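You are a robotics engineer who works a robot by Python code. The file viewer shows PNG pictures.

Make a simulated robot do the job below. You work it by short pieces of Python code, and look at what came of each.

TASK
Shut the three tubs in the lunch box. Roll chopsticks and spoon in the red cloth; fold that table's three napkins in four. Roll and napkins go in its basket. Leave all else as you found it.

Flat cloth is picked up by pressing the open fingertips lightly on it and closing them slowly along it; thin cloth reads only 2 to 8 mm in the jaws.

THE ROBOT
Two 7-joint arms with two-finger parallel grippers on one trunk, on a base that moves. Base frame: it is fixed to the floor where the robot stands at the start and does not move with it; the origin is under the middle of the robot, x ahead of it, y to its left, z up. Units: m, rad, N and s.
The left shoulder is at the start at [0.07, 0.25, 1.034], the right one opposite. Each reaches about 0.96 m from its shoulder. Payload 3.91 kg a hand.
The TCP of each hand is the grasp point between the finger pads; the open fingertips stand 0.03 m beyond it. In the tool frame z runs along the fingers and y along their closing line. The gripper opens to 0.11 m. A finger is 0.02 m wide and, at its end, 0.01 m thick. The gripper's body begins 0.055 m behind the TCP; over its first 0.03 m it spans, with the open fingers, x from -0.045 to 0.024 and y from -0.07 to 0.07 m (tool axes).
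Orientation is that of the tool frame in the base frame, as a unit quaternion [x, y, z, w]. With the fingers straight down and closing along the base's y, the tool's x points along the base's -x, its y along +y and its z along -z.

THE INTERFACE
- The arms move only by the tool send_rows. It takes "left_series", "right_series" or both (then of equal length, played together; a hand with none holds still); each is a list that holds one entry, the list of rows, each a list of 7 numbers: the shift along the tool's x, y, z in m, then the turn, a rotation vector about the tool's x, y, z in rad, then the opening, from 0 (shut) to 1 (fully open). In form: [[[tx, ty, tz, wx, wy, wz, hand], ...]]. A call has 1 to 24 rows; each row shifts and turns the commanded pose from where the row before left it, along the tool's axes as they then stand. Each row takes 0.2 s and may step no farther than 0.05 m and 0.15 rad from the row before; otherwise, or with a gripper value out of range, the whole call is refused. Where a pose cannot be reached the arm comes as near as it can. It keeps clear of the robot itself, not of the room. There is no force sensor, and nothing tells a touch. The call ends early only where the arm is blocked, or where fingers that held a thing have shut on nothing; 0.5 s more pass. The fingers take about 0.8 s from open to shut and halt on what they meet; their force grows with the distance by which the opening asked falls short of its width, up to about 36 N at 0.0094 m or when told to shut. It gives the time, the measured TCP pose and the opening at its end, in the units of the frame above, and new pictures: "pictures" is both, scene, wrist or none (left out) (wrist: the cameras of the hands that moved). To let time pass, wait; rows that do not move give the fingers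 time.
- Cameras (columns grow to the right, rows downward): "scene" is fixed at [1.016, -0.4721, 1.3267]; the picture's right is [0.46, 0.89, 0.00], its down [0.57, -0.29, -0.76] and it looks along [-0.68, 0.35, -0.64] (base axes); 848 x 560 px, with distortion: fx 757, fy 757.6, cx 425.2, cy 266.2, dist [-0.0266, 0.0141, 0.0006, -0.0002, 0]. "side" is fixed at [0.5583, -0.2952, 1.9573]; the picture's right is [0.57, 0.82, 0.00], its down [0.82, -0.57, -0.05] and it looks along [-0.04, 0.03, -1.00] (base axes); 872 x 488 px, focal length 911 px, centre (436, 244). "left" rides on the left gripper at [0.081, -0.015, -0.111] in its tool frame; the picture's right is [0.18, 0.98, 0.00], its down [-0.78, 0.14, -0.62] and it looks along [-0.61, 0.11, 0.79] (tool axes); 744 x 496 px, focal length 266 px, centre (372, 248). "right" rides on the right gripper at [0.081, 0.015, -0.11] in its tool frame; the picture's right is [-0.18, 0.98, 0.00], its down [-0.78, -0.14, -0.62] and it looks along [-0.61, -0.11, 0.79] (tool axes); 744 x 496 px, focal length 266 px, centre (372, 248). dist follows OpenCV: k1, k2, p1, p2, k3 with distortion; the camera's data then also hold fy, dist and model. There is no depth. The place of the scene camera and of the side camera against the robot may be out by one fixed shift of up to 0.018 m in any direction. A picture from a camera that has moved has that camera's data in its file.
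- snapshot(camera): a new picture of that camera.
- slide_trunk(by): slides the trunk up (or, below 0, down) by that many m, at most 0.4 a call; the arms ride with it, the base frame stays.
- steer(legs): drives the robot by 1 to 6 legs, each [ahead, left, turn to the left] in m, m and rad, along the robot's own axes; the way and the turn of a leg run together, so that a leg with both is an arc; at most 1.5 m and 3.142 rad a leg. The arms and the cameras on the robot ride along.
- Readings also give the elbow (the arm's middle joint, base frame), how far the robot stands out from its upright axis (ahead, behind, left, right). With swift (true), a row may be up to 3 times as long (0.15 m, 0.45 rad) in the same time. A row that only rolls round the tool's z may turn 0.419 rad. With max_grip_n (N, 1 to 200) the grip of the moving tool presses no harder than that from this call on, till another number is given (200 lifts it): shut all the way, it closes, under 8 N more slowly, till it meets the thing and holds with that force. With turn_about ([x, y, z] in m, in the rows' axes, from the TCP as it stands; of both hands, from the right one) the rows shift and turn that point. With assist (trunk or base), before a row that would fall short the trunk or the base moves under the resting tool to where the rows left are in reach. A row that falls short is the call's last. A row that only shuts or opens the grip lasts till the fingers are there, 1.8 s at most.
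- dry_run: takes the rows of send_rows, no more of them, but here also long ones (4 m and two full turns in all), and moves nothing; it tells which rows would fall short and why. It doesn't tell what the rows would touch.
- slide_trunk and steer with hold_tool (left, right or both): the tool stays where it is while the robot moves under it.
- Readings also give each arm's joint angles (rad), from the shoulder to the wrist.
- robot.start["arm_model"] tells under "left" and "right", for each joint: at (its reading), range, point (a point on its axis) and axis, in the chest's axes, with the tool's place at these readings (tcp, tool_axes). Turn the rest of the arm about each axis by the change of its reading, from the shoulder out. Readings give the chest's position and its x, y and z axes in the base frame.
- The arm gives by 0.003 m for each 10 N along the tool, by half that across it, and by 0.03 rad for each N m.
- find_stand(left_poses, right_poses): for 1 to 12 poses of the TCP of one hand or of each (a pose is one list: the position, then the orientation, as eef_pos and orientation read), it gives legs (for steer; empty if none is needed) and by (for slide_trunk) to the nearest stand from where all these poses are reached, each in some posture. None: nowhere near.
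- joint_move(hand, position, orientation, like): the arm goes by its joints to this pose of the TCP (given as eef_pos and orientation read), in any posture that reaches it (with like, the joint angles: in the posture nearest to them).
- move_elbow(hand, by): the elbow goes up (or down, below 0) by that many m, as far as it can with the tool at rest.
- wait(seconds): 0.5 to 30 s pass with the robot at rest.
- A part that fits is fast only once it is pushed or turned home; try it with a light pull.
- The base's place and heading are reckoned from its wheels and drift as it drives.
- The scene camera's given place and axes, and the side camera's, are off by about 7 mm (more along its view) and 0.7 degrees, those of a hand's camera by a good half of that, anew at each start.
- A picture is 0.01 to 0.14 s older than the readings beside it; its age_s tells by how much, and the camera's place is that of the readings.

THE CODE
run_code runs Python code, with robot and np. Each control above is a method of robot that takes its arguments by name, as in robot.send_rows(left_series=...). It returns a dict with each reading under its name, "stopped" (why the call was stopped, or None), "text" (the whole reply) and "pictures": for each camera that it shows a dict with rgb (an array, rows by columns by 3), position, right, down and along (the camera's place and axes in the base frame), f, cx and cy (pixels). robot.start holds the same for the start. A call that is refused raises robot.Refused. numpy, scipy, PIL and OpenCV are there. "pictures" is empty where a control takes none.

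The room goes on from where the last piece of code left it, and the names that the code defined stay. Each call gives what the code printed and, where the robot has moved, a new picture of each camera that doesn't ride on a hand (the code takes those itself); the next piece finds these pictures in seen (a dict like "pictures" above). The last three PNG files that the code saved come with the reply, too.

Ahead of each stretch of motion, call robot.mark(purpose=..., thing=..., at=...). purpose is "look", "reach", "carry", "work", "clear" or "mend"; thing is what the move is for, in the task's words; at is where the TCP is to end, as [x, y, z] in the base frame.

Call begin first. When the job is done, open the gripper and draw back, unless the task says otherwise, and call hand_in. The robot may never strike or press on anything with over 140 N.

Request:
begin()

```text
The code runs in /workdir/runs/start0.
clock: 0.0
left_eef_pos: [0.6258, 0.0287, 0.9252]
left_orientation: [0.0, 1.0, 0.001, 0.003]
left_opening: 0.11
left_joint angles: [1.656, 0.321, -1.477, 1.466, 1.63, -1.695, 1.154]
left_elbow: [0.4539, 0.3572, 1.069]
right_eef_pos: [0.3716, -0.4452, 0.9331]
right_orientation: [-0.003, 1.0, -0.001, 0.004]
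right_opening: 0.11
right_joint angles: [0.421, 1.796, -0.253, 2.26, -1.309, 1.567, -2.532]
right_elbow: [0.0529, -0.641, 1.1191]
trunk travel left (down, up): [-0.469, 0.471]
robot x, y, heading: [-0.0002, 0.0012, 0.005]
stands out: [0.68, 0.29, 0.43, 0.72]
chest position: [0.0033, -0.0016, 1.0335]
chest axes: [[1.0, 0.0001, -0.0032], [-0.0001, 1.0, 0.0015], [0.0032, -0.0015, 1.0]]
at 0 s; pictures: scene, side
```

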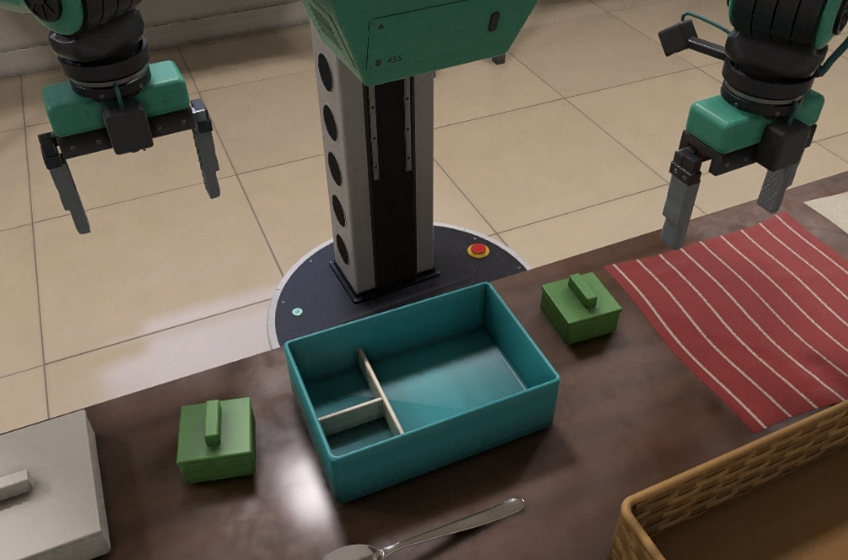

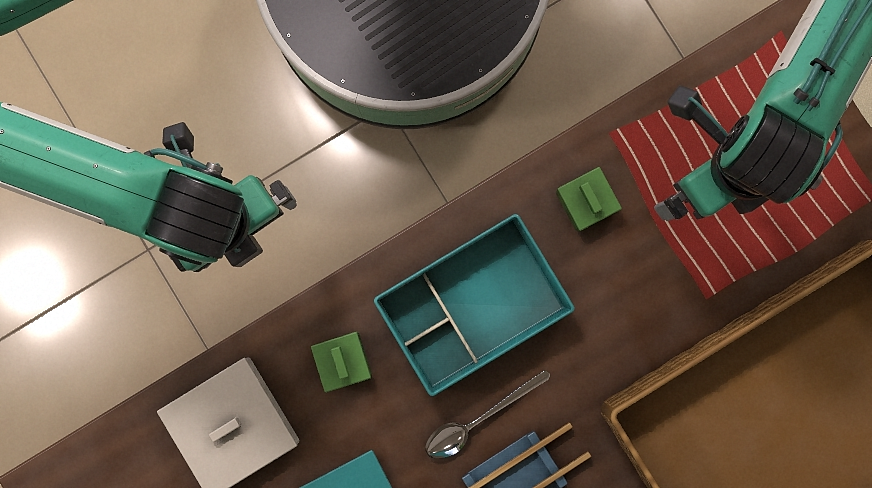

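```python
import numpy as np, cv2
from PIL import Image
print(robot.start.keys())
for k,v in robot.start.items():
    if k!='pictures': print(k, v)
P={}
for c in ['scene','side','left','right']:
    r=robot.snapshot(camera=c)
    p=r['pictures'][c]
    P[c]=p
    print(c,{k:v for k,v in p.items() if k!='rgb'})
Image.fromarray(P['left']['rgb']).save('l.png')
Image.fromarray(P['right']['rgb']).save('r.png')
```

```text
dict_keys(['stopped', 'text', 'clock', 'left_eef_pos', 'left_orientation', 'left_opening', 'left_joint angles', 'left_elbow', 'right_eef_pos', 'right_orientation', 'right_opening', 'right_joint angles', 'right_elbow', 'trunk travel left (down, up)', 'robot x, y, heading', 'stands out', 'chest position', 'chest axes', 'pictures', 'arm_model'])
stopped None
text clock: 0.0
left_eef_pos: [0.6258, 0.0287, 0.9252]
left_orientation: [0.0, 1.0, 0.001, 0.003]
left_opening: 0.11
left_joint angles: [1.656, 0.321, -1.477, 1.466, 1.63, -1.695, 1.154]
left_elbow: [0.4539, 0.3572, 1.069]
right_eef_pos: [0.3716, -0.4452, 0.9331]
right_orientation: [-0.003, 1.0, -0.001, 0.004]
right_opening: 0.11
right_joint angles: [0.421, 1.796, -0.253, 2.26, -1.309, 1.567, -2.532]
right_elbow: [0.0529, -0.641, 1.1191]
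trunk travel left (down, up): [-0.469, 0.471]
robot x, y, heading: [-0.0002, 0.0012, 0.005]
stands out: [0.68, 0.29, 0.43, 0.72]
chest position: [0.0033, -0.0016, 1.0335]
chest axes: [[1.0, 0.0001, -0.0032], [-0.0001, 1.0, 0.0015], [0.0032, -0.0015, 1.0]]
clock 0.0
left_eef_pos [0.6258, 0.0287, 0.9252]
left_orientation [0.0, 1.0, 0.001, 0.003]
left_opening 0.11
left_joint angles [1.656, 0.321, -1.477, 1.466, 1.63, -1.695, 1.154]
left_elbow [0.4539, 0.3572, 1.069]
right_eef_pos [0.3716, -0.4452, 0.9331]
right_orientation [-0.003, 1.0, -0.001, 0.004]
right_opening 0.11
right_joint angles [0.421, 1.796, -0.253, 2.26, -1.309, 1.567, -2.532]
right_elbow [0.0529, -0.641, 1.1191]
trunk travel left (down, up) [-0.469, 0.471]
robot x, y, heading [-0.0002, 0.0012, 0.005]
stands out [0.68, 0.29, 0.43, 0.72]
chest position [0.0033, -0.0016, 1.0335]
chest axes [[1.0, 0.0001, -0.0032], [-0.0001, 1.0, 0.0015], [0.0032, -0.0015, 1.0]]
arm_model {'left': {'at': [1.65684, 0.32079, -1.47725, 1.46677, 1.63066, -1.69541, 1.15384], 'range': [[-1.15192, 2.96706], [-0.40143, 2.56563], [-2.56563, 2.56563], [0.03491, 2.51327], [-2.86234, 2.86234], [-2.00713, 2.00713], [-3.00197, 3.00197]], 'point': [[0.0666, 0.176, 0.0003], [0.0666, 0.2516, 0.0002], [0.1801, 0.2894, 0.0103], [0.4508, 0.3589, 0.0363], [0.5164, 0.2597, 0.0531], [0.6173, 0.0316, 0.086], [0.618, 0.0315, 0.031]], 'axis': [[0.0, -1.0, 0.0015], [-0.0891, 0.0015, 0.996], [-0.9452, -0.3155, -0.0841], [0.1181, -0.0901, -0.9889], [-0.4009, 0.9068, -0.1305], [-0.9139, -0.4057, -0.0116], [-0.0131, 0.001, 0.9999]], 'slides': [False, False, False, False, False, False, False], 'tcp': [0.6198, 0.0314, -0.104], 'tool_axes': [[-0.9999, -0.0008, -0.0131], [-0.0008, 1.0, -0.001], [0.0131, -0.001, -0.9999]]}, 'right': {'at': [0.42028, 1.79559, -0.2536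, 2.25985, -1.30917, 1.56678, -2.5323], 'range': [[-1.15192, 2.96706], [-0.40143, 2.56563], [-2.56563, 2.56563], [0.03491, 2.51327], [-2.86234, 2.86234], [-2.00713, 2.00713], [-3.00197, 3.00197]], 'point': [[0.0666, -0.1728, 0.0008], [0.0666, -0.2484, 0.0009], [0.0557, -0.3654, 0.0255], [0.0497, -0.6394, 0.0863], [0.1575, -0.5868, 0.0923], [0.363, -0.4418, 0.0935], [0.3638, -0.442, 0.0385]], 'axis': [[0.0, -1.0, 0.0015], [-0.9117, -0.0006, -0.4109], [-0.0916, -0.9745, 0.2047], [-0.1591, 0.2173, 0.9631], [0.817, 0.5766, 0.0049], [-0.5766, 0.817, -0.011], [0.0136, -0.0039, -0.9999]], 'slides': [False, False, False, False, False, False, False], 'tcp': [0.3656, -0.4425, -0.0965], 'tool_axes': [[-0.9999, -0.0054, -0.0136], [-0.0053, 1.0, -0.004], [0.0136, -0.0039, -0.9999]]}}
scene {'position': array([ 1.016 , -0.4721,  1.3267]), 'right': array([0.4561, 0.8899, 0.    ]), 'down': array([ 0.5739, -0.2941, -0.7643]), 'along': array([-0.6802,  0.3486, -0.6449]), 'f': 757.0, 'cx': 425.2, 'cy': 266.2, 'fy': 757.6, 'dist': array([-0.0266,  0.0141,  0.0006, -0.0002,  0.    ]), 'model': 'radial', 'age_s': 0.114}
side {'position': array([ 0.5583, -0.2952,  1.9573]), 'right': array([0.5661, 0.8243, 0.    ]), 'down': array([ 0.8232, -0.5653, -0.0531]), 'along': array([-0.0438,  0.03  , -0.9986]), 'f': 910.6, 'cx': 436.0, 'cy': 244.0, 'age_s': 0.076}
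left {'position': array([0.5438, 0.0135, 1.0349]), 'right': array([-1.796e-01,  9.837e-01,  2.000e-04]), 'down': array([0.7717, 0.1407, 0.6202]), 'along': array([ 0.6101,  0.1116, -0.7844]), 'f': 266.3, 'cx': 372.0, 'cy': 248.0, 'age_s': 0.018}
right {'position': array([ 0.29  , -0.4302,  1.0429]), 'right': array([ 1.724e-01,  9.850e-01, -5.000e-04]), 'down': array([ 0.7724, -0.1349,  0.6207]), 'along': array([ 0.6113, -0.1074, -0.7841]), 'f': 266.3, 'cx': 372.0, 'cy': 248.0, 'age_s': 0.033}
at 0 s; pictures: l.png, r.png
```

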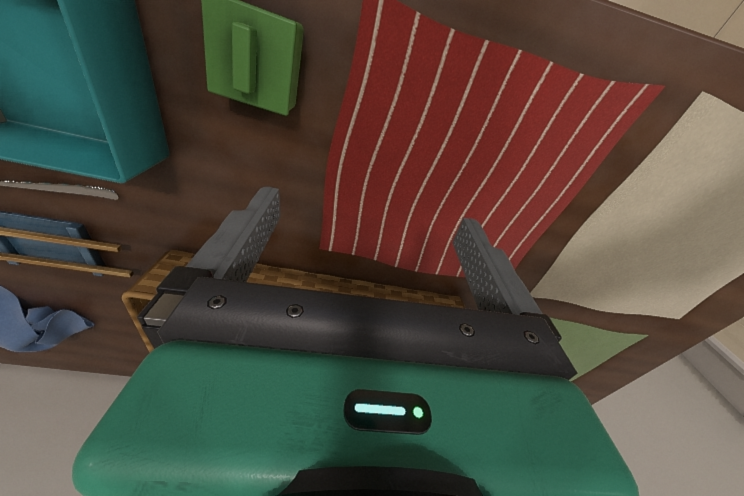

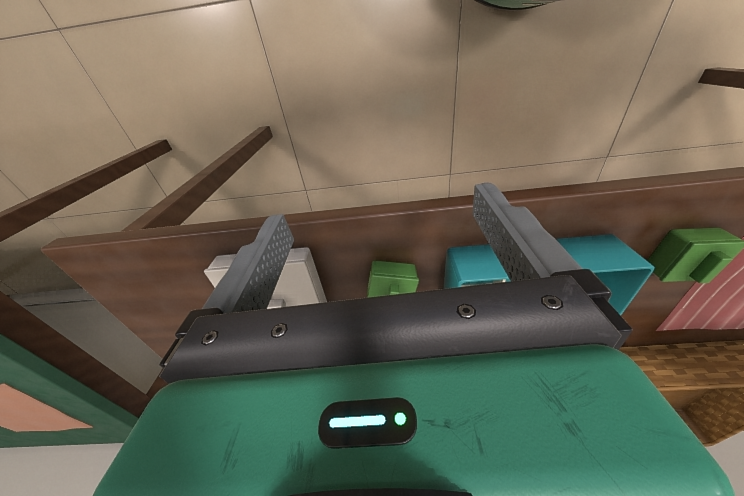

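```python
def crop(img,x0,y0,x1,y1,s,name):
    im=Image.fromarray(img[y0:y1,x0:x1]).resize((int((x1-x0)*s),int((y1-y0)*s)),Image.LANCZOS); im.save(name)
crop(P['left']['rgb'],0,0,744,496,2,'a.png')
crop(P['right']['rgb'],0,0,744,496,2,'b.png')
crop(P['side']['rgb'],0,0,872,488,2,'c.png')
```

```text
at 0 s; pictures: a.png, b.png, c.png
```

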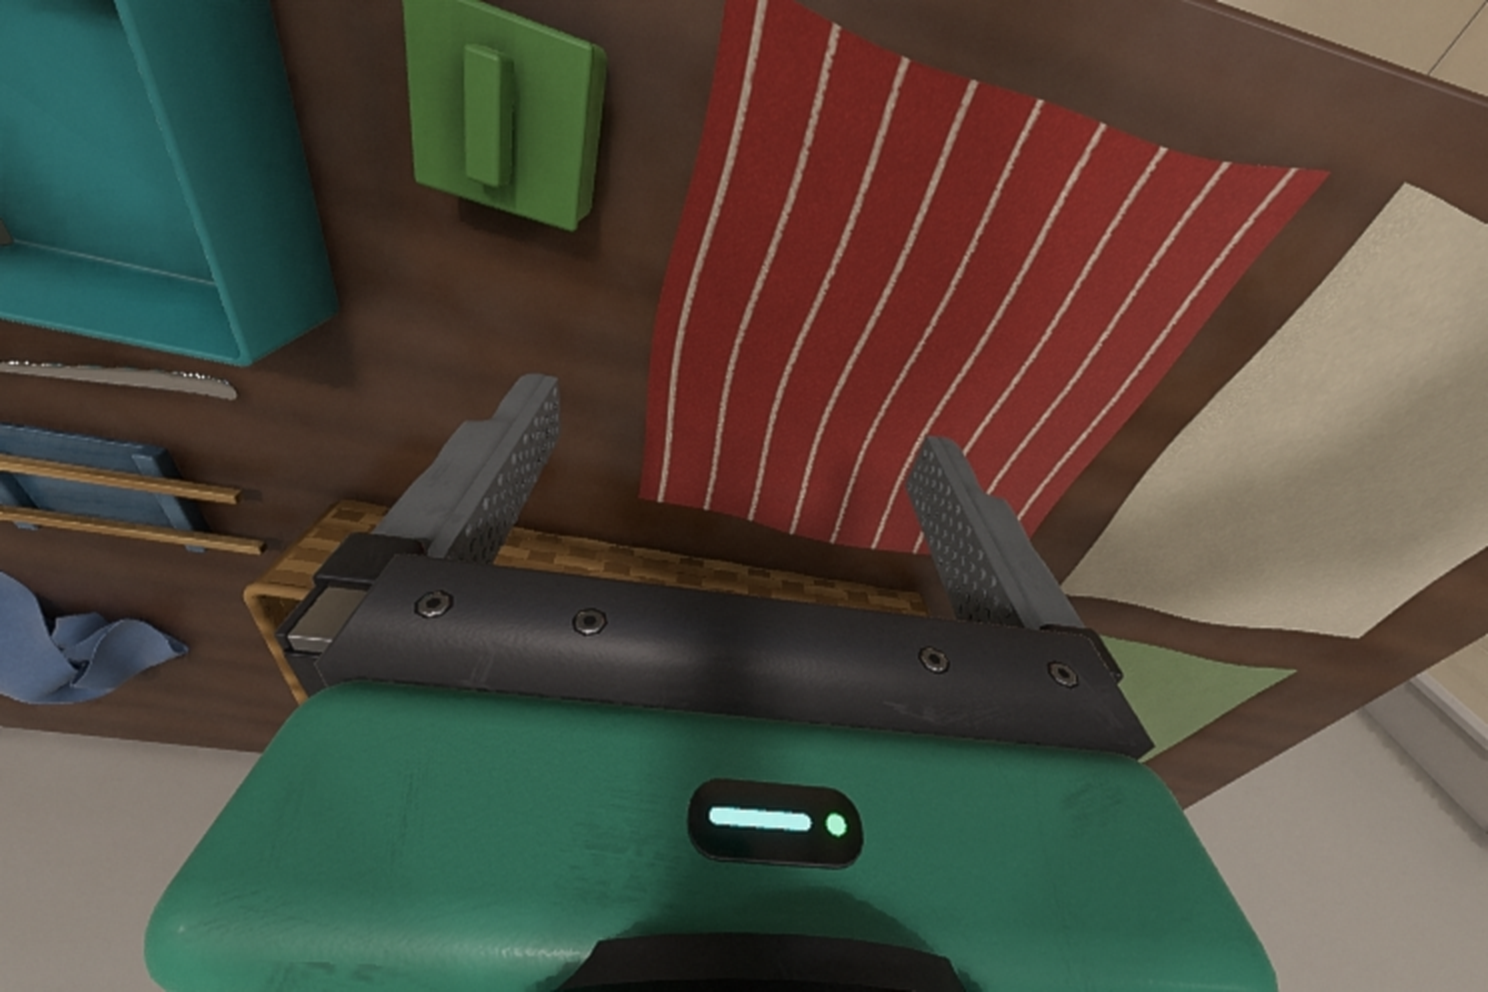

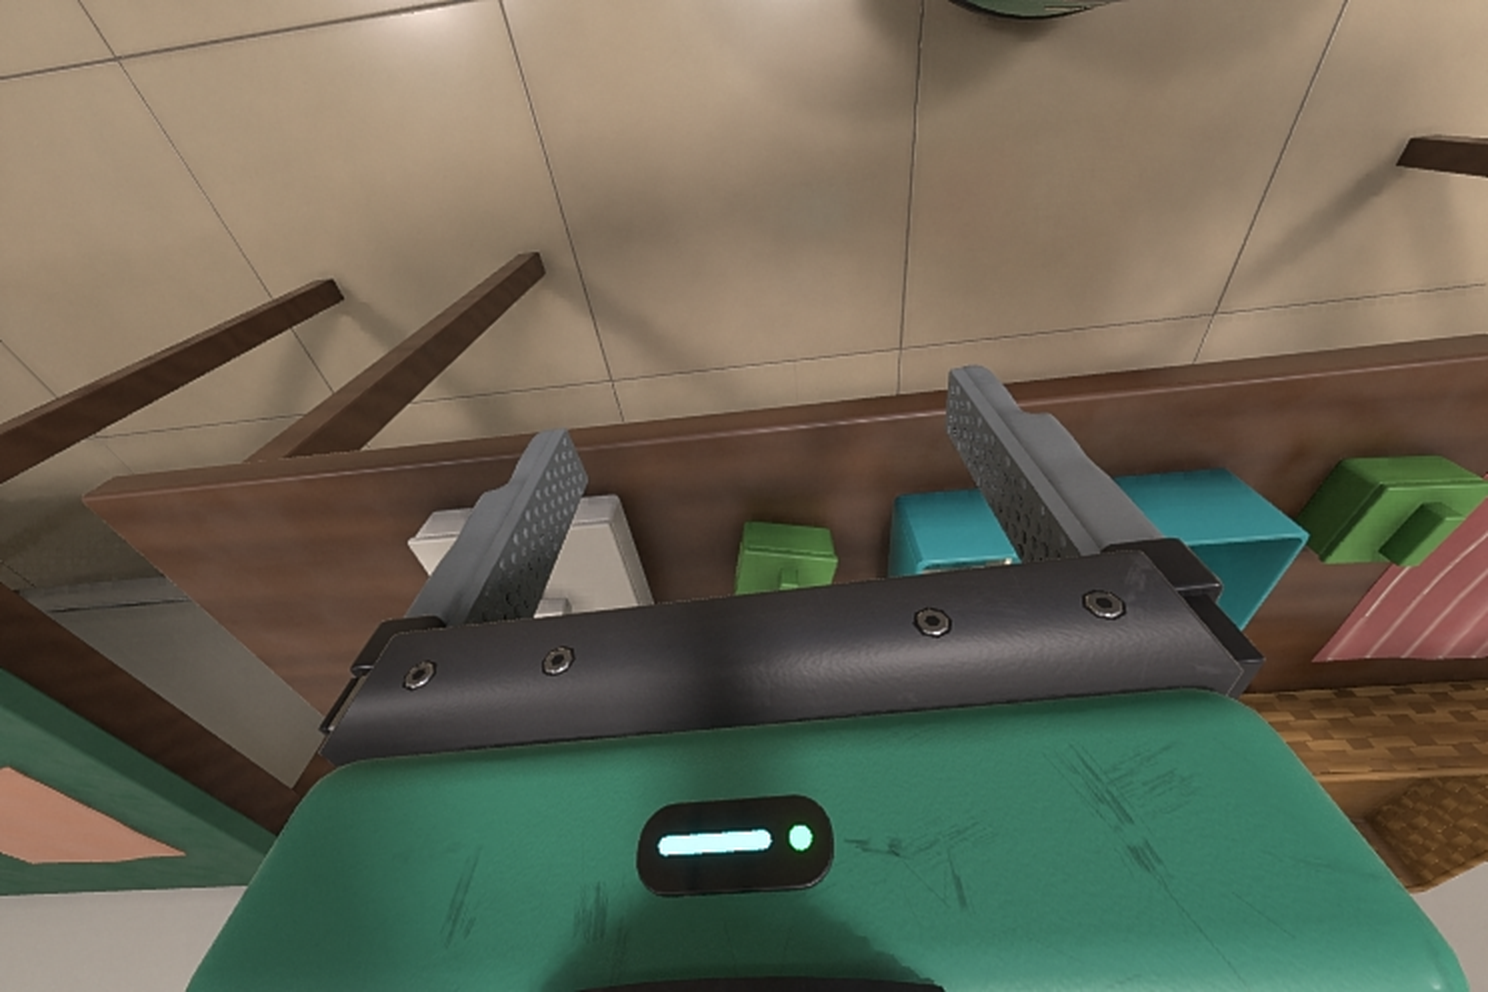

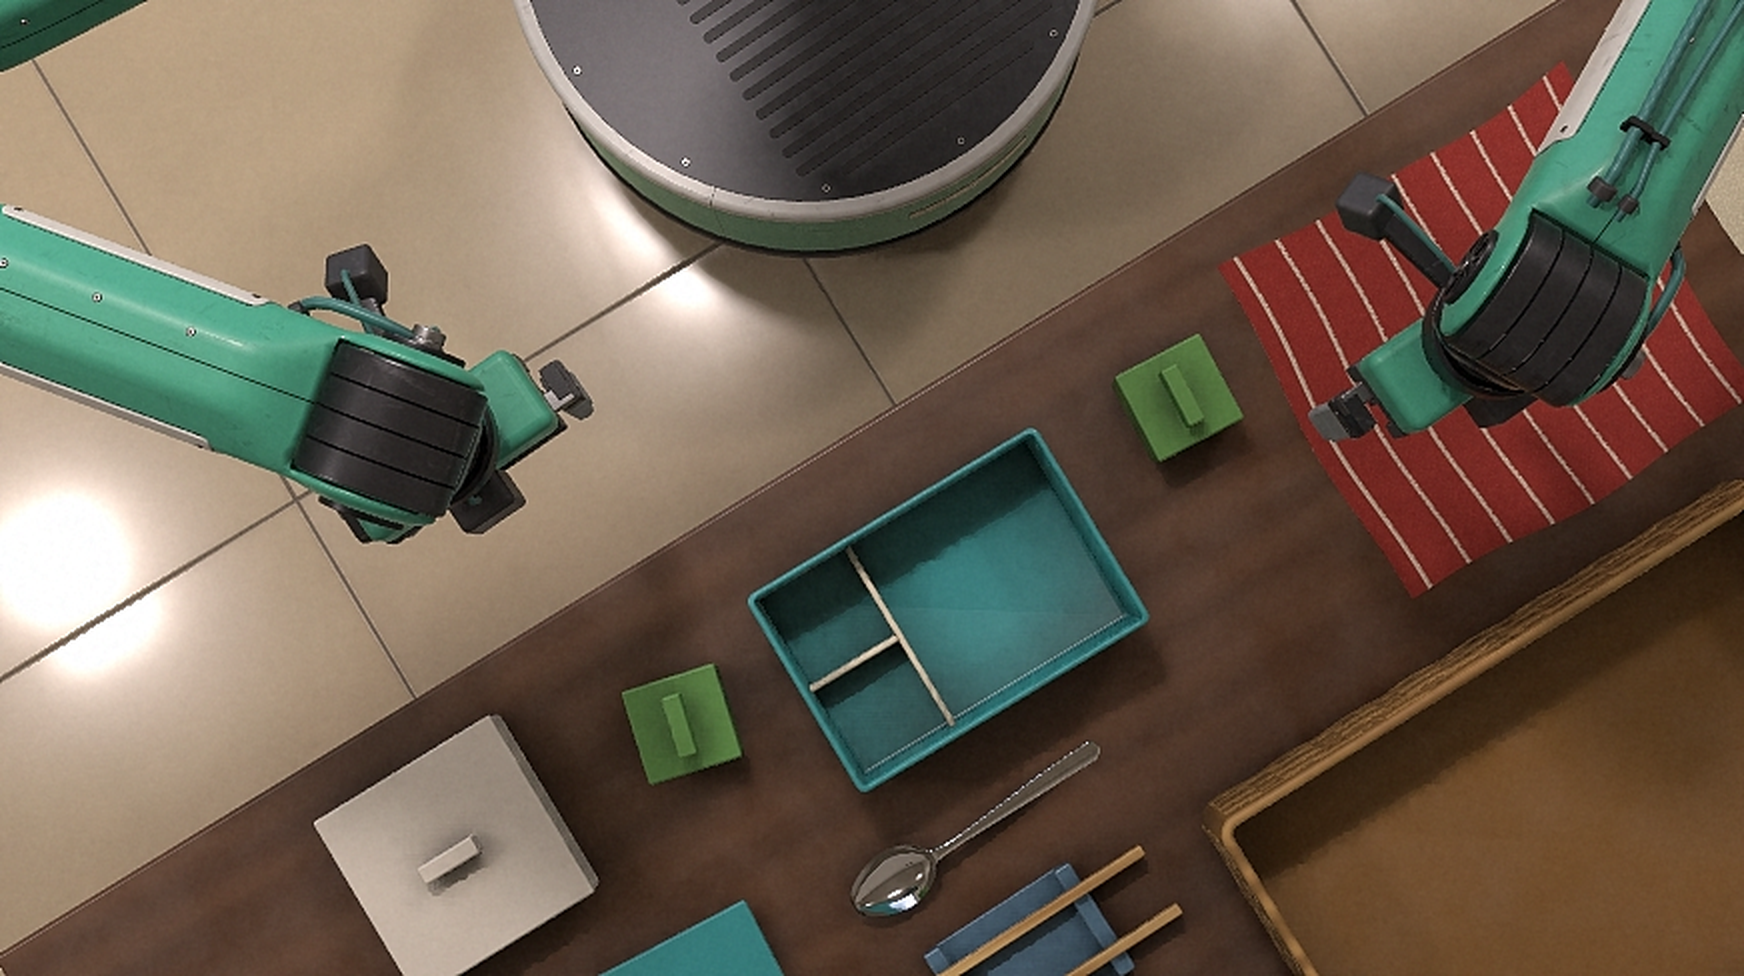

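```python
from scipy.spatial.transform import Rotation as Rot
def cam_R(p): return np.array([p['right'],p['down'],p['along']],float)
def ray(p,u,v):
    fy=p.get('fy',p['f'])
    if 'dist' in p and p['dist'] is not None:
        K=np.array([[p['f'],0,p['cx']],[0,fy,p['cy']],[0,0,1.]])
        xy=cv2.undistortPoints(np.array([[[u,v]]],float),K,np.array(p['dist'],float))[0,0]
    else: xy=np.array([(u-p['cx'])/p['f'],(v-p['cy'])/fy])
    d=cam_R(p).T@np.array([xy[0],xy[1],1.]); return np.array(p['position'],float), d/np.linalg.norm(d)
def onz(p,u,v,z):
    o,d=ray(p,u,v); return o+d*(z-o[2])/d[2]
def proj(p,X):
    X=np.atleast_2d(np.array(X,float)); c=(X-np.array(p['position']))@cam_R(p).T
    zz=np.where(c[:,2]>1e-3,c[:,2],np.nan)
    x=c[:,0]/zz; y=c[:,1]/zz
    if 'dist' in p and p['dist'] is not None:
        k1,k2,p1,p2,k3=p['dist']; r2=x*x+y*y; f=1+k1*r2+k2*r2**2+k3*r2**3
        x,y=x*f+2*p1*x*y+p2*(r2+2*x*x), y*f+p1*(r2+2*y*y)+2*p2*x*y
    return np.stack([p['cx']+p['f']*x,p['cy']+p.get('fy',p['f'])*y],1)
def tri(*obs):
    A=np.zeros((3,3)); b=np.zeros(3); rs=[]
    for p,u,v in obs:
        o,d=ray(p,u,v); M=np.eye(3)-np.outer(d,d); A+=M; b+=M@o; rs.append((o,M))
    X=np.linalg.solve(A,b); return X,[round(float(np.linalg.norm(M@(X-o))),4) for o,M in rs]
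def top(p,z,x0,x1,y0,y1,res=0.001,grid=0.05):
    # picture: up = +x, left = +y
    xs=np.arange(x1,x0,-res); ys=np.arange(y1,y0,-res)
    XX,YY=np.meshgrid(xs,ys,indexing='ij')
    uv=proj(p,np.stack([XX.ravel(),YY.ravel(),np.full(XX.size,z)],1))
    uv=np.nan_to_num(uv,nan=-10).astype(np.float32)
    im=cv2.remap(p['rgb'],uv[:,0].reshape(XX.shape),uv[:,1].reshape(XX.shape),cv2.INTER_CUBIC)
    im=np.ascontiguousarray(im)
    if grid:
        ov=im.copy()
        for x in np.arange(np.ceil(x0/grid)*grid,x1,grid):
            r=int(round((x1-x)/res)); cv2.line(ov,(0,r),(im.shape[1],r),(255,255,0),1); cv2.putText(im,'%.2f'%x,(2,r-2),0,0.4,(255,255,255),1);cv2.putText(ov,'%.2f'%x,(2,r-2),0,0.4,(255,255,255),1)
        for y in np.arange(np.ceil(y0/grid)*grid,y1,grid):
            c=int(round((y1-y)/res)); cv2.line(ov,(c,0),(c,im.shape[0]),(255,255,0),1); cv2.putText(im,'%.2f'%y,(c+2,12),0,0.4,(255,255,255),1);cv2.putText(ov,'%.2f'%y,(c+2,12),0,0.4,(255,255,255),1)
        im=cv2.addWeighted(ov,0.3,im,0.7,0)
    return im
def save(im,n): Image.fromarray(im).save(n)
np.set_printoptions(precision=4,suppress=True)
S,D,L,R_=P['scene'],P['side'],P['left'],P['right']
print('cloth c1',tri((S,606,265),(D,610,132)))
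print('cloth c2',tri((S,757,433),(D,708,298)))
print('cloth c2 L',tri((S,757,433),(D,708,298),(L,320,248)))
print('cloth c3',tri((S,785,212),(D,781,32),(L,664,86)))
print('box1',tri((S,285,343),(D,374,300)))
print('box2',tri((S,489,282),(D,516,214)))
print('box3',tri((S,560,378),(D,574,310)))
print('box4',tri((S,331,463),(D,432,396)))
print('spoon end',tri((S,523,503),(D,549,375),(L,118,196)))
crop(S['rgb'],0,250,440,560,4,'a.png')
crop(S['rgb'],408,200,848,560,4,'b.png')
```

```text
cloth c1 (array([0.5155, 0.016 , 0.7647]), [0.0026, 0.0026])
cloth c2 (array([ 0.7686, -0.0027,  0.7583]), [0.0027, 0.0027])
cloth c2 L (array([ 0.7685, -0.0087,  0.7643]), [0.0054, 0.0038, 0.0059])
cloth c3 (array([0.5331, 0.2812, 0.7607]), [0.0068, 0.0012, 0.0057])
box1 (array([ 0.5223, -0.3644,  0.8218]), [0.0002, 0.0002])
box2 (array([ 0.5351, -0.1557,  0.8229]), [0.002, 0.002])
box3 (array([ 0.674 , -0.1652,  0.8234]), [0.0013, 0.0013])
box4 (array([ 0.6611, -0.3734,  0.8165]), [0.0013, 0.0013])
spoon end (array([ 0.7319, -0.2366,  0.7654]), [0.0038, 0.0026, 0.0034])
at 0 s; pictures: a.png, b.png
```

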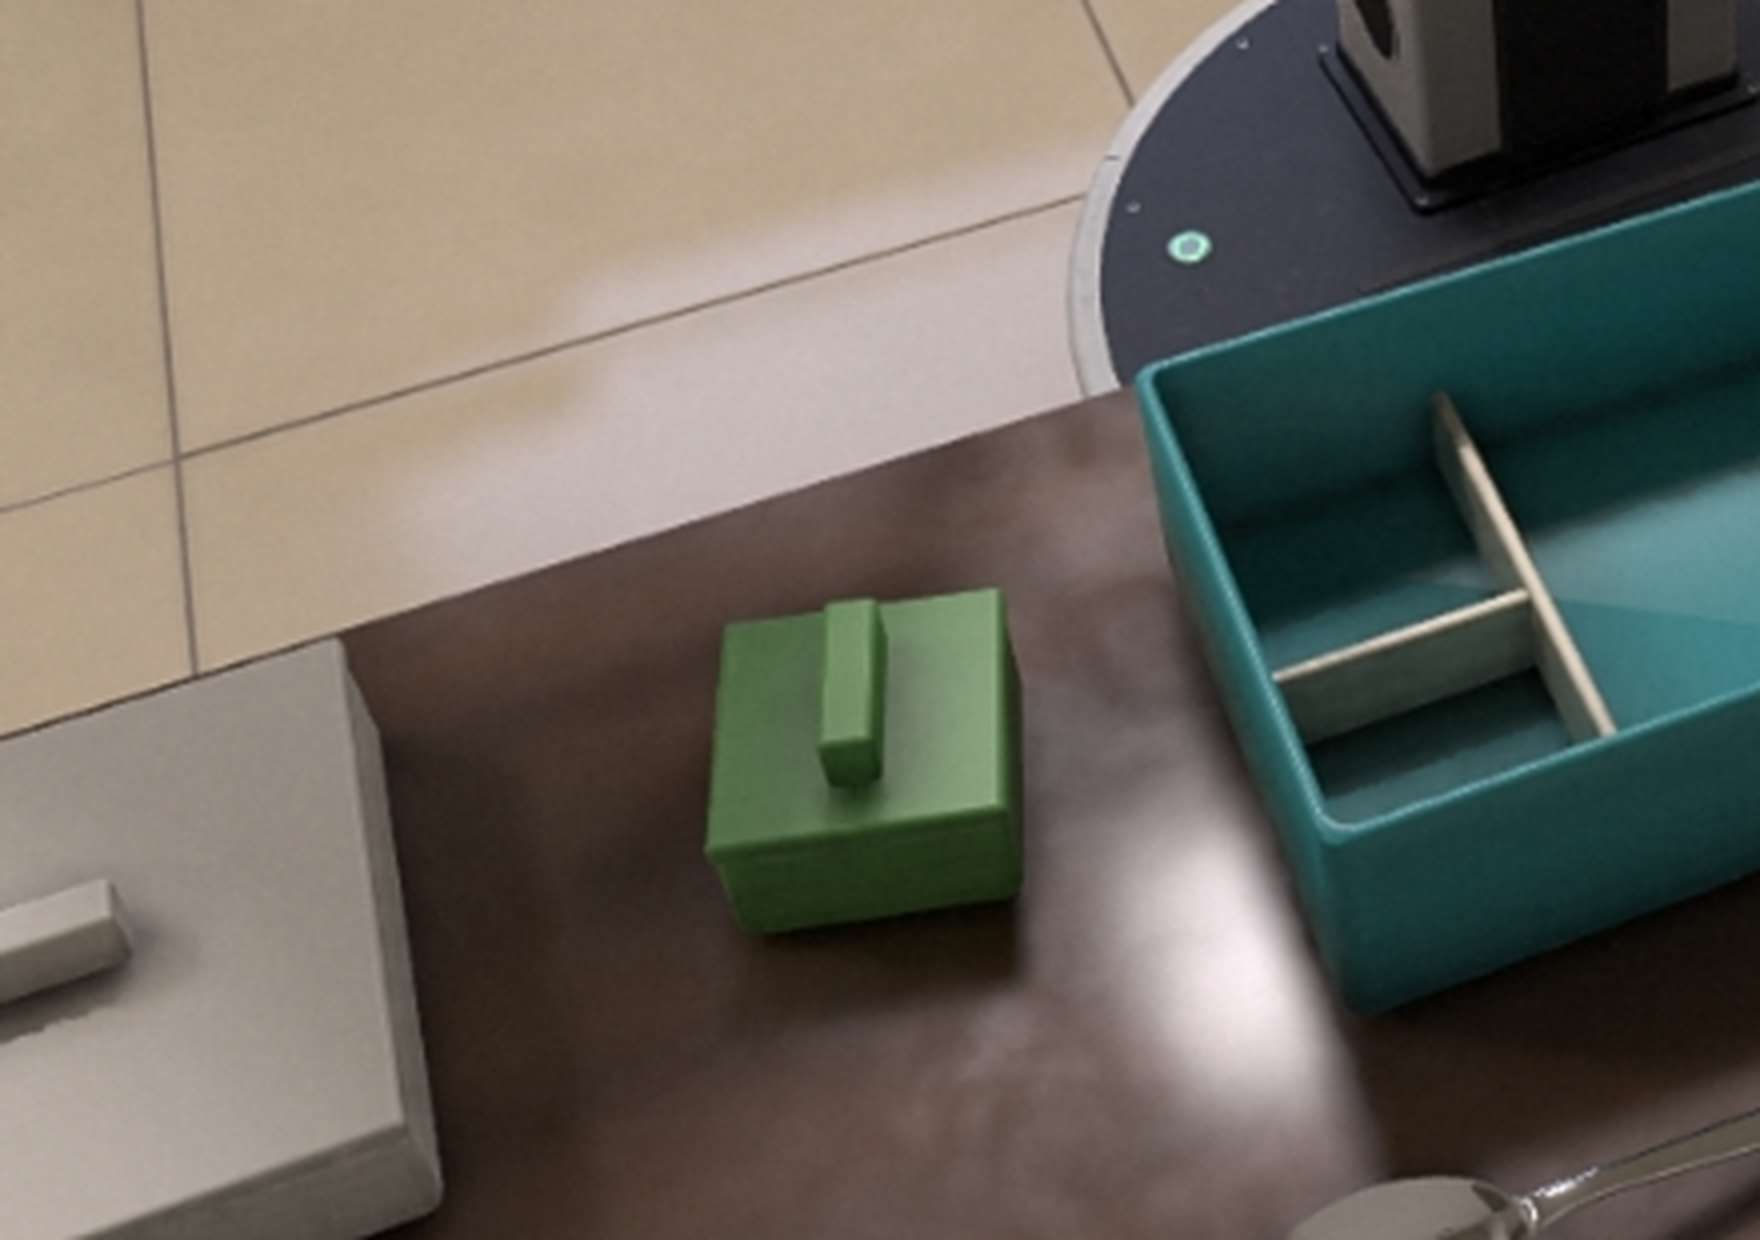

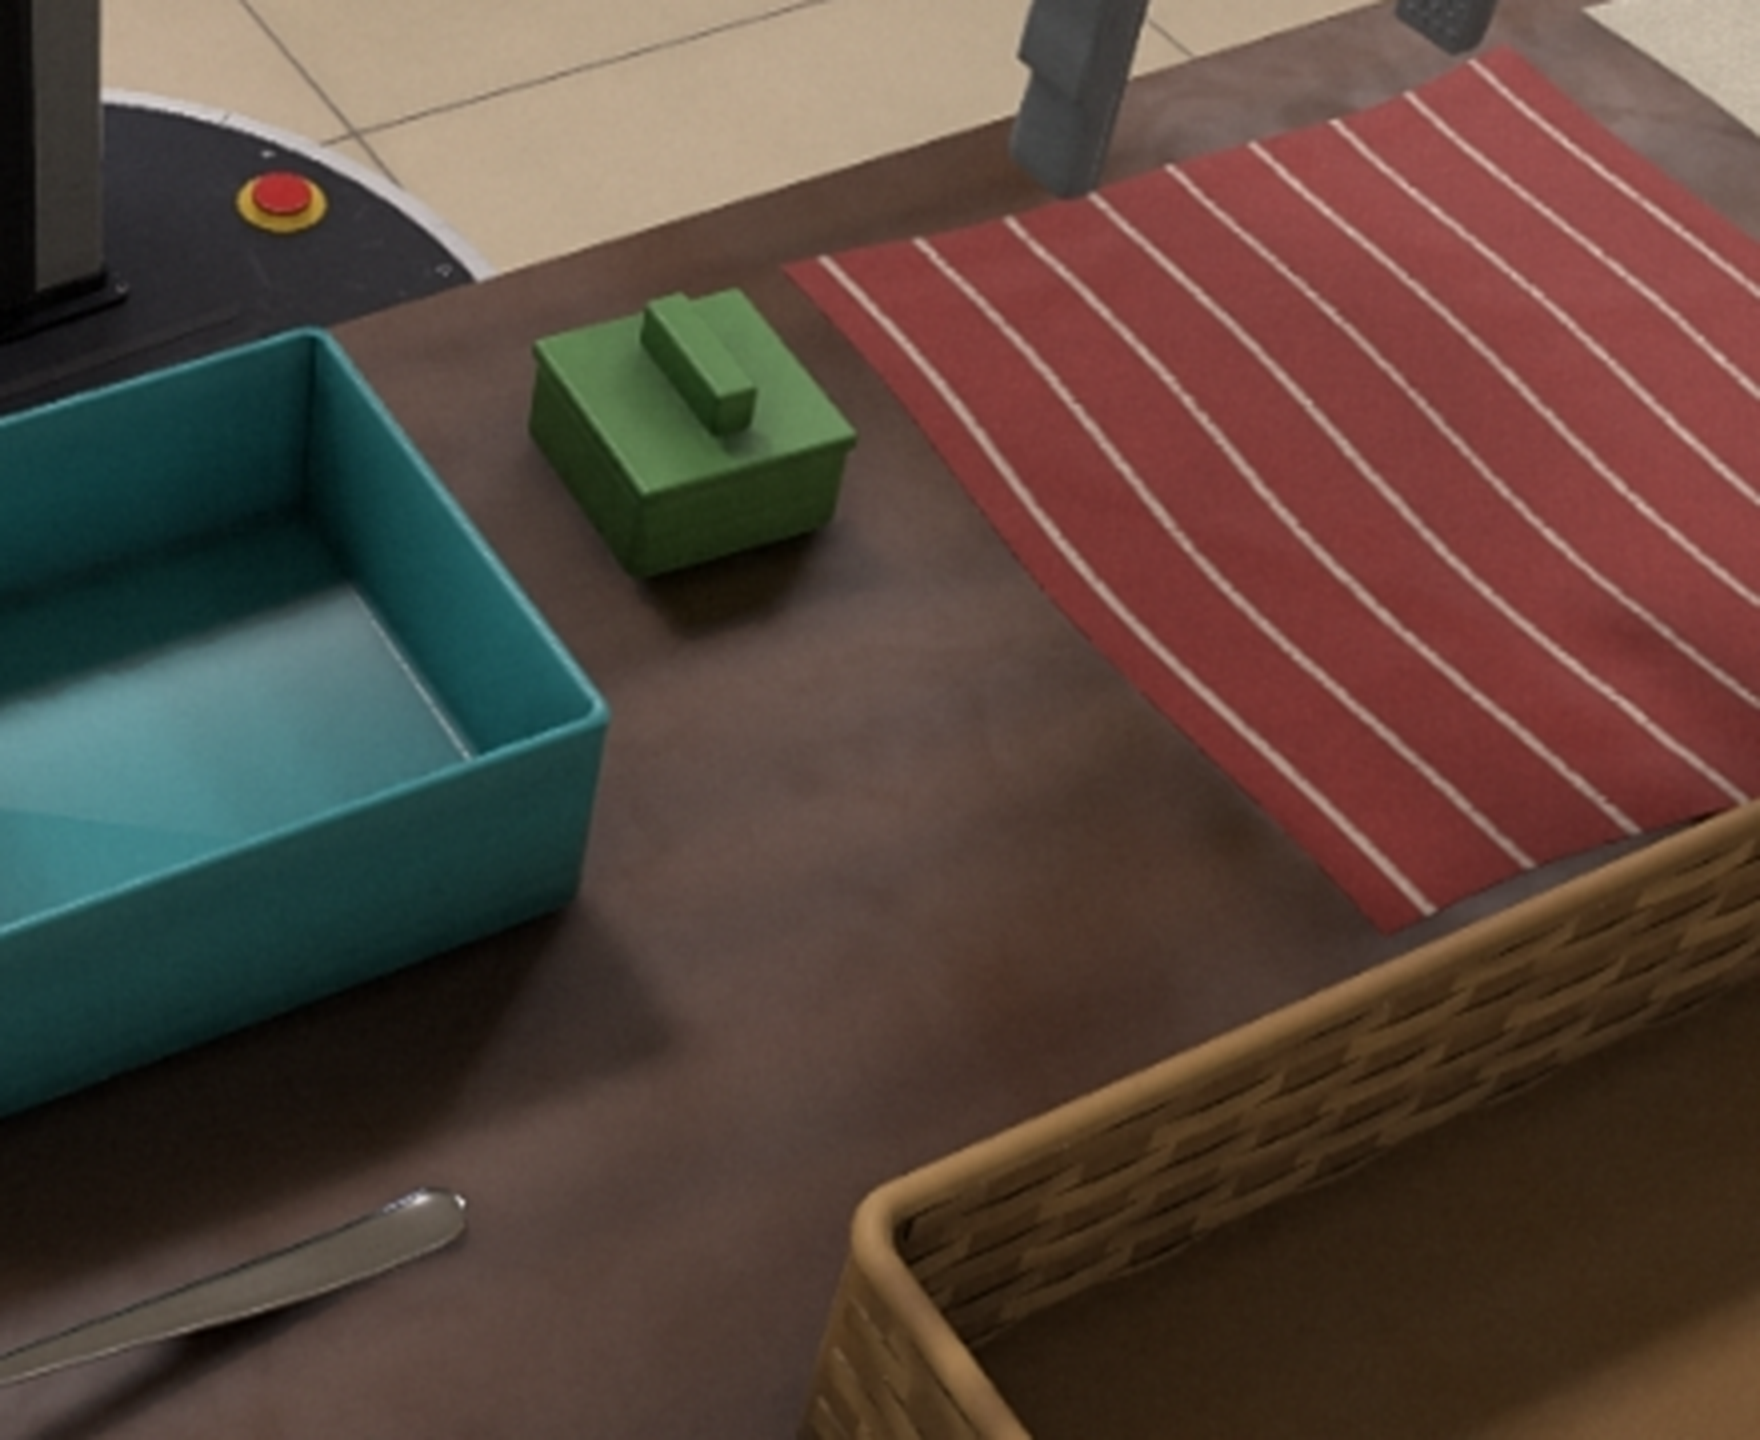

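```python
save(top(L,0.76,0.4,1.3,-0.7,0.9,0.001),'a.png')
save(top(D,0.76,0.4,1.1,-0.9,0.4,0.001),'b.png')
save(top(R_,0.76,0.3,1.3,-1.6,0.2,0.0012),'c.png')
```

```text
at 0 s; pictures: a.png, b.png, c.png
```

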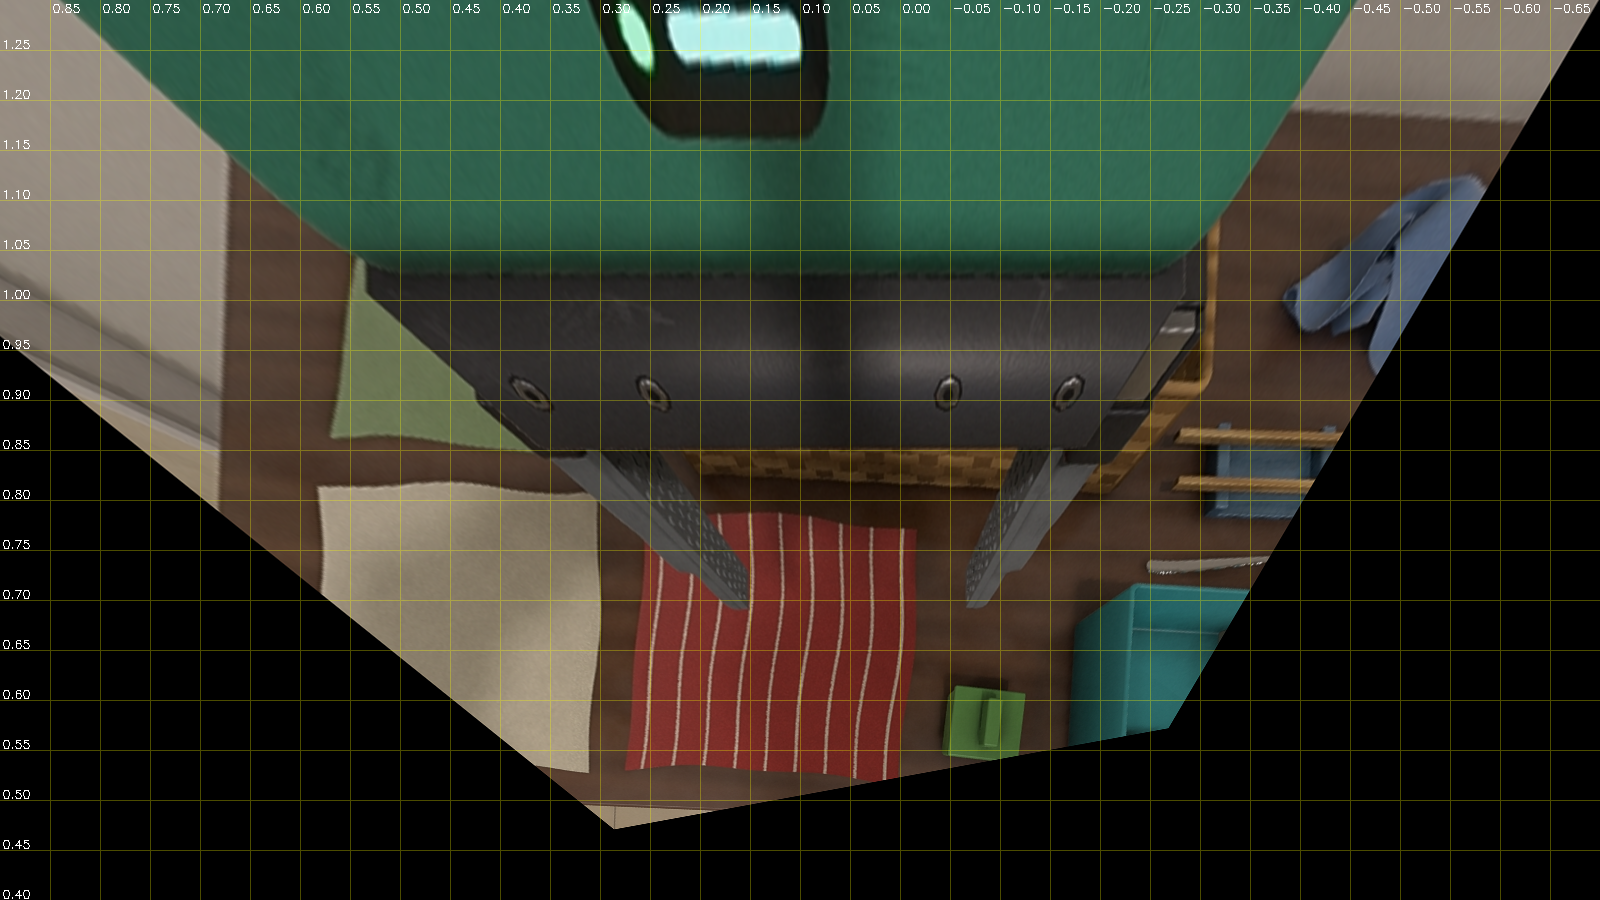

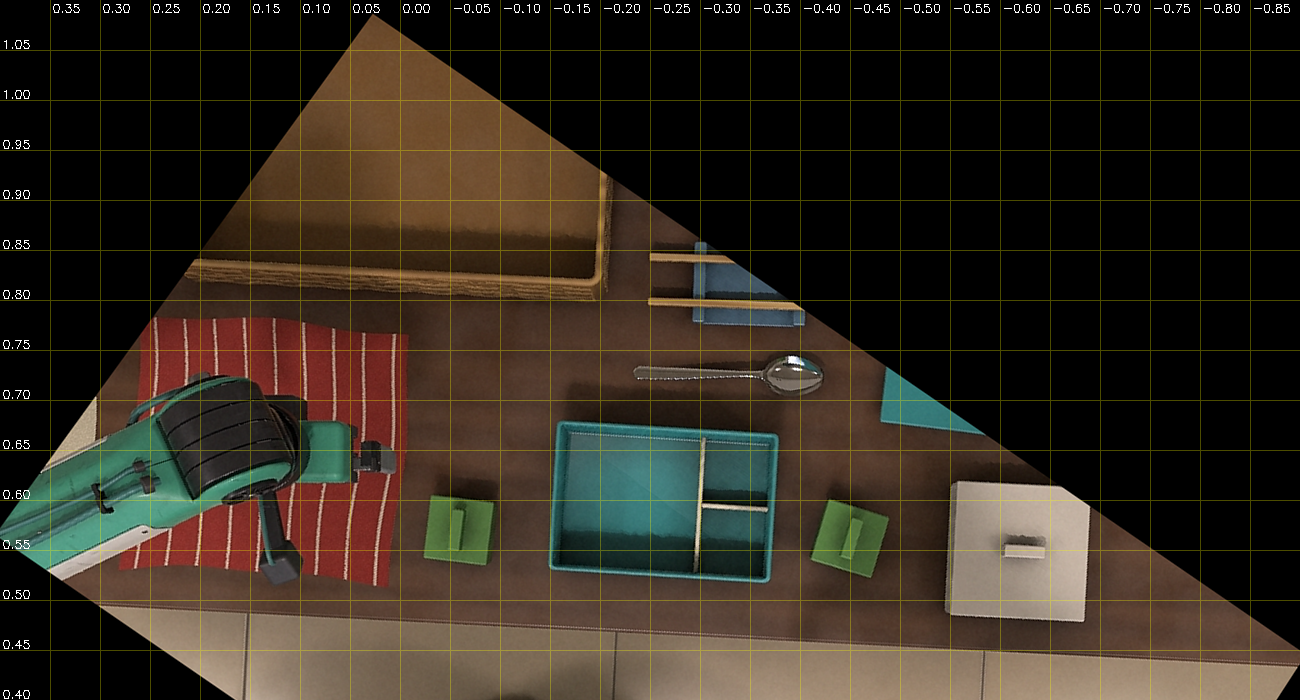

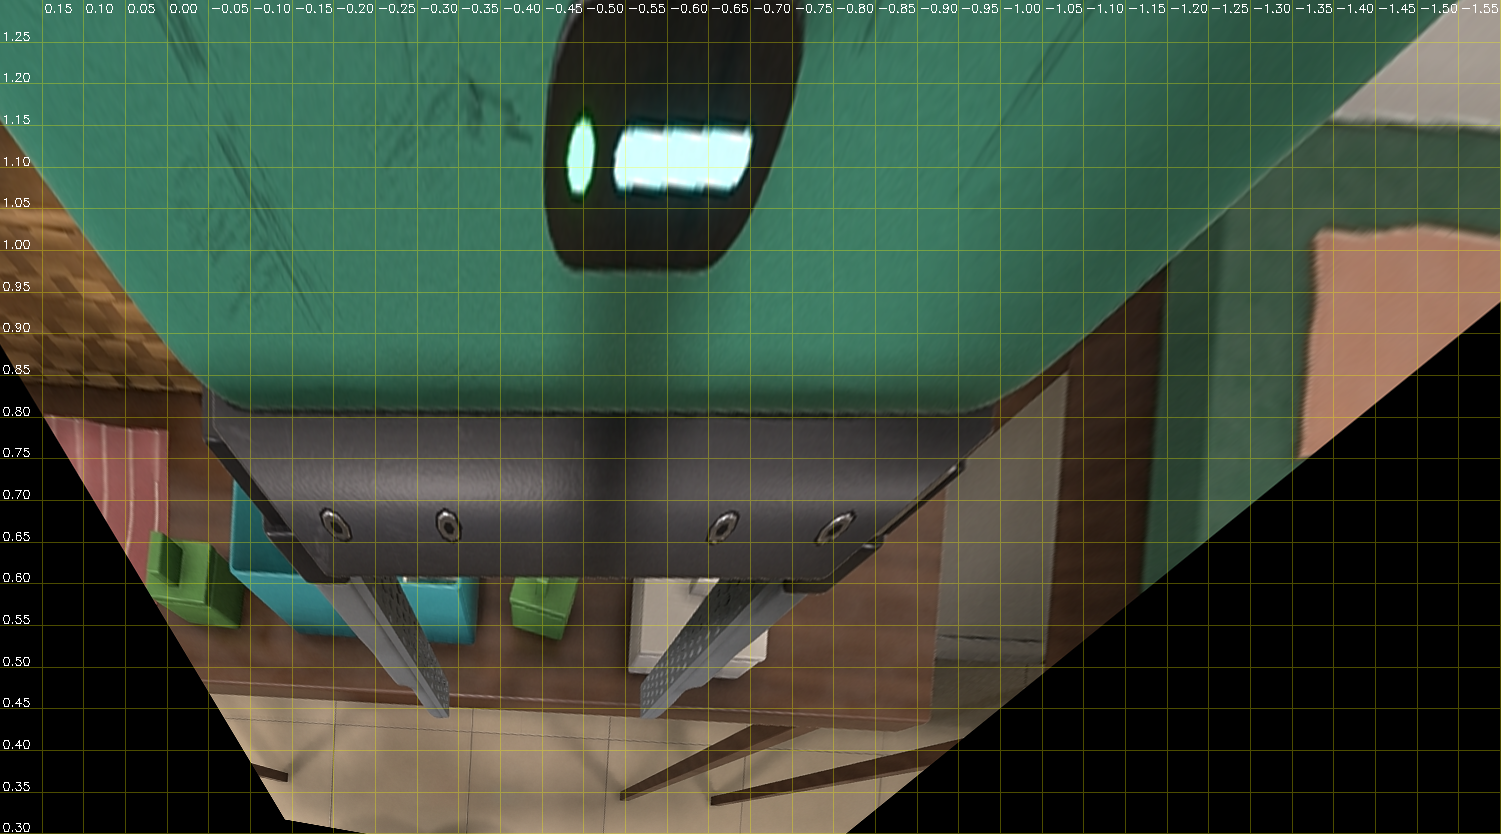

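```python
def avg_snap(c,n=6):
    ims=[]
    for i in range(n):
        p=robot.snapshot(camera=c)['pictures'][c]; ims.append(p['rgb'].astype(float))
    p=dict(p); p['rgb']=np.clip(np.mean(ims,0)+.5,0,255).astype(np.uint8); return p
def cropg(img,x0,y0,x1,y1,s,name,step=10,gain=1.0,pts=None):
    im=cv2.resize(np.clip(img[y0:y1,x0:x1].astype(float)*gain,0,255).astype(np.uint8),None,fx=s,fy=s,interpolation=cv2.INTER_CUBIC)
    if pts is not None:
        for u,v in pts:
            if np.isfinite(u): cv2.drawMarker(im,(int(round((u-x0+.5)*s-.5)),int(round((v-y0+.5)*s-.5))),(255,0,255),cv2.MARKER_CROSS,9,1)
    if name: save(im,name)
    return im
cropg(D['rgb'],360,150,640,410,6,'a.png',gain=1.4)
cropg(D['rgb'],140,310,400,488,6,'b.png',gain=1.2)
```

```text
at 0 s; pictures: a.png, b.png
```

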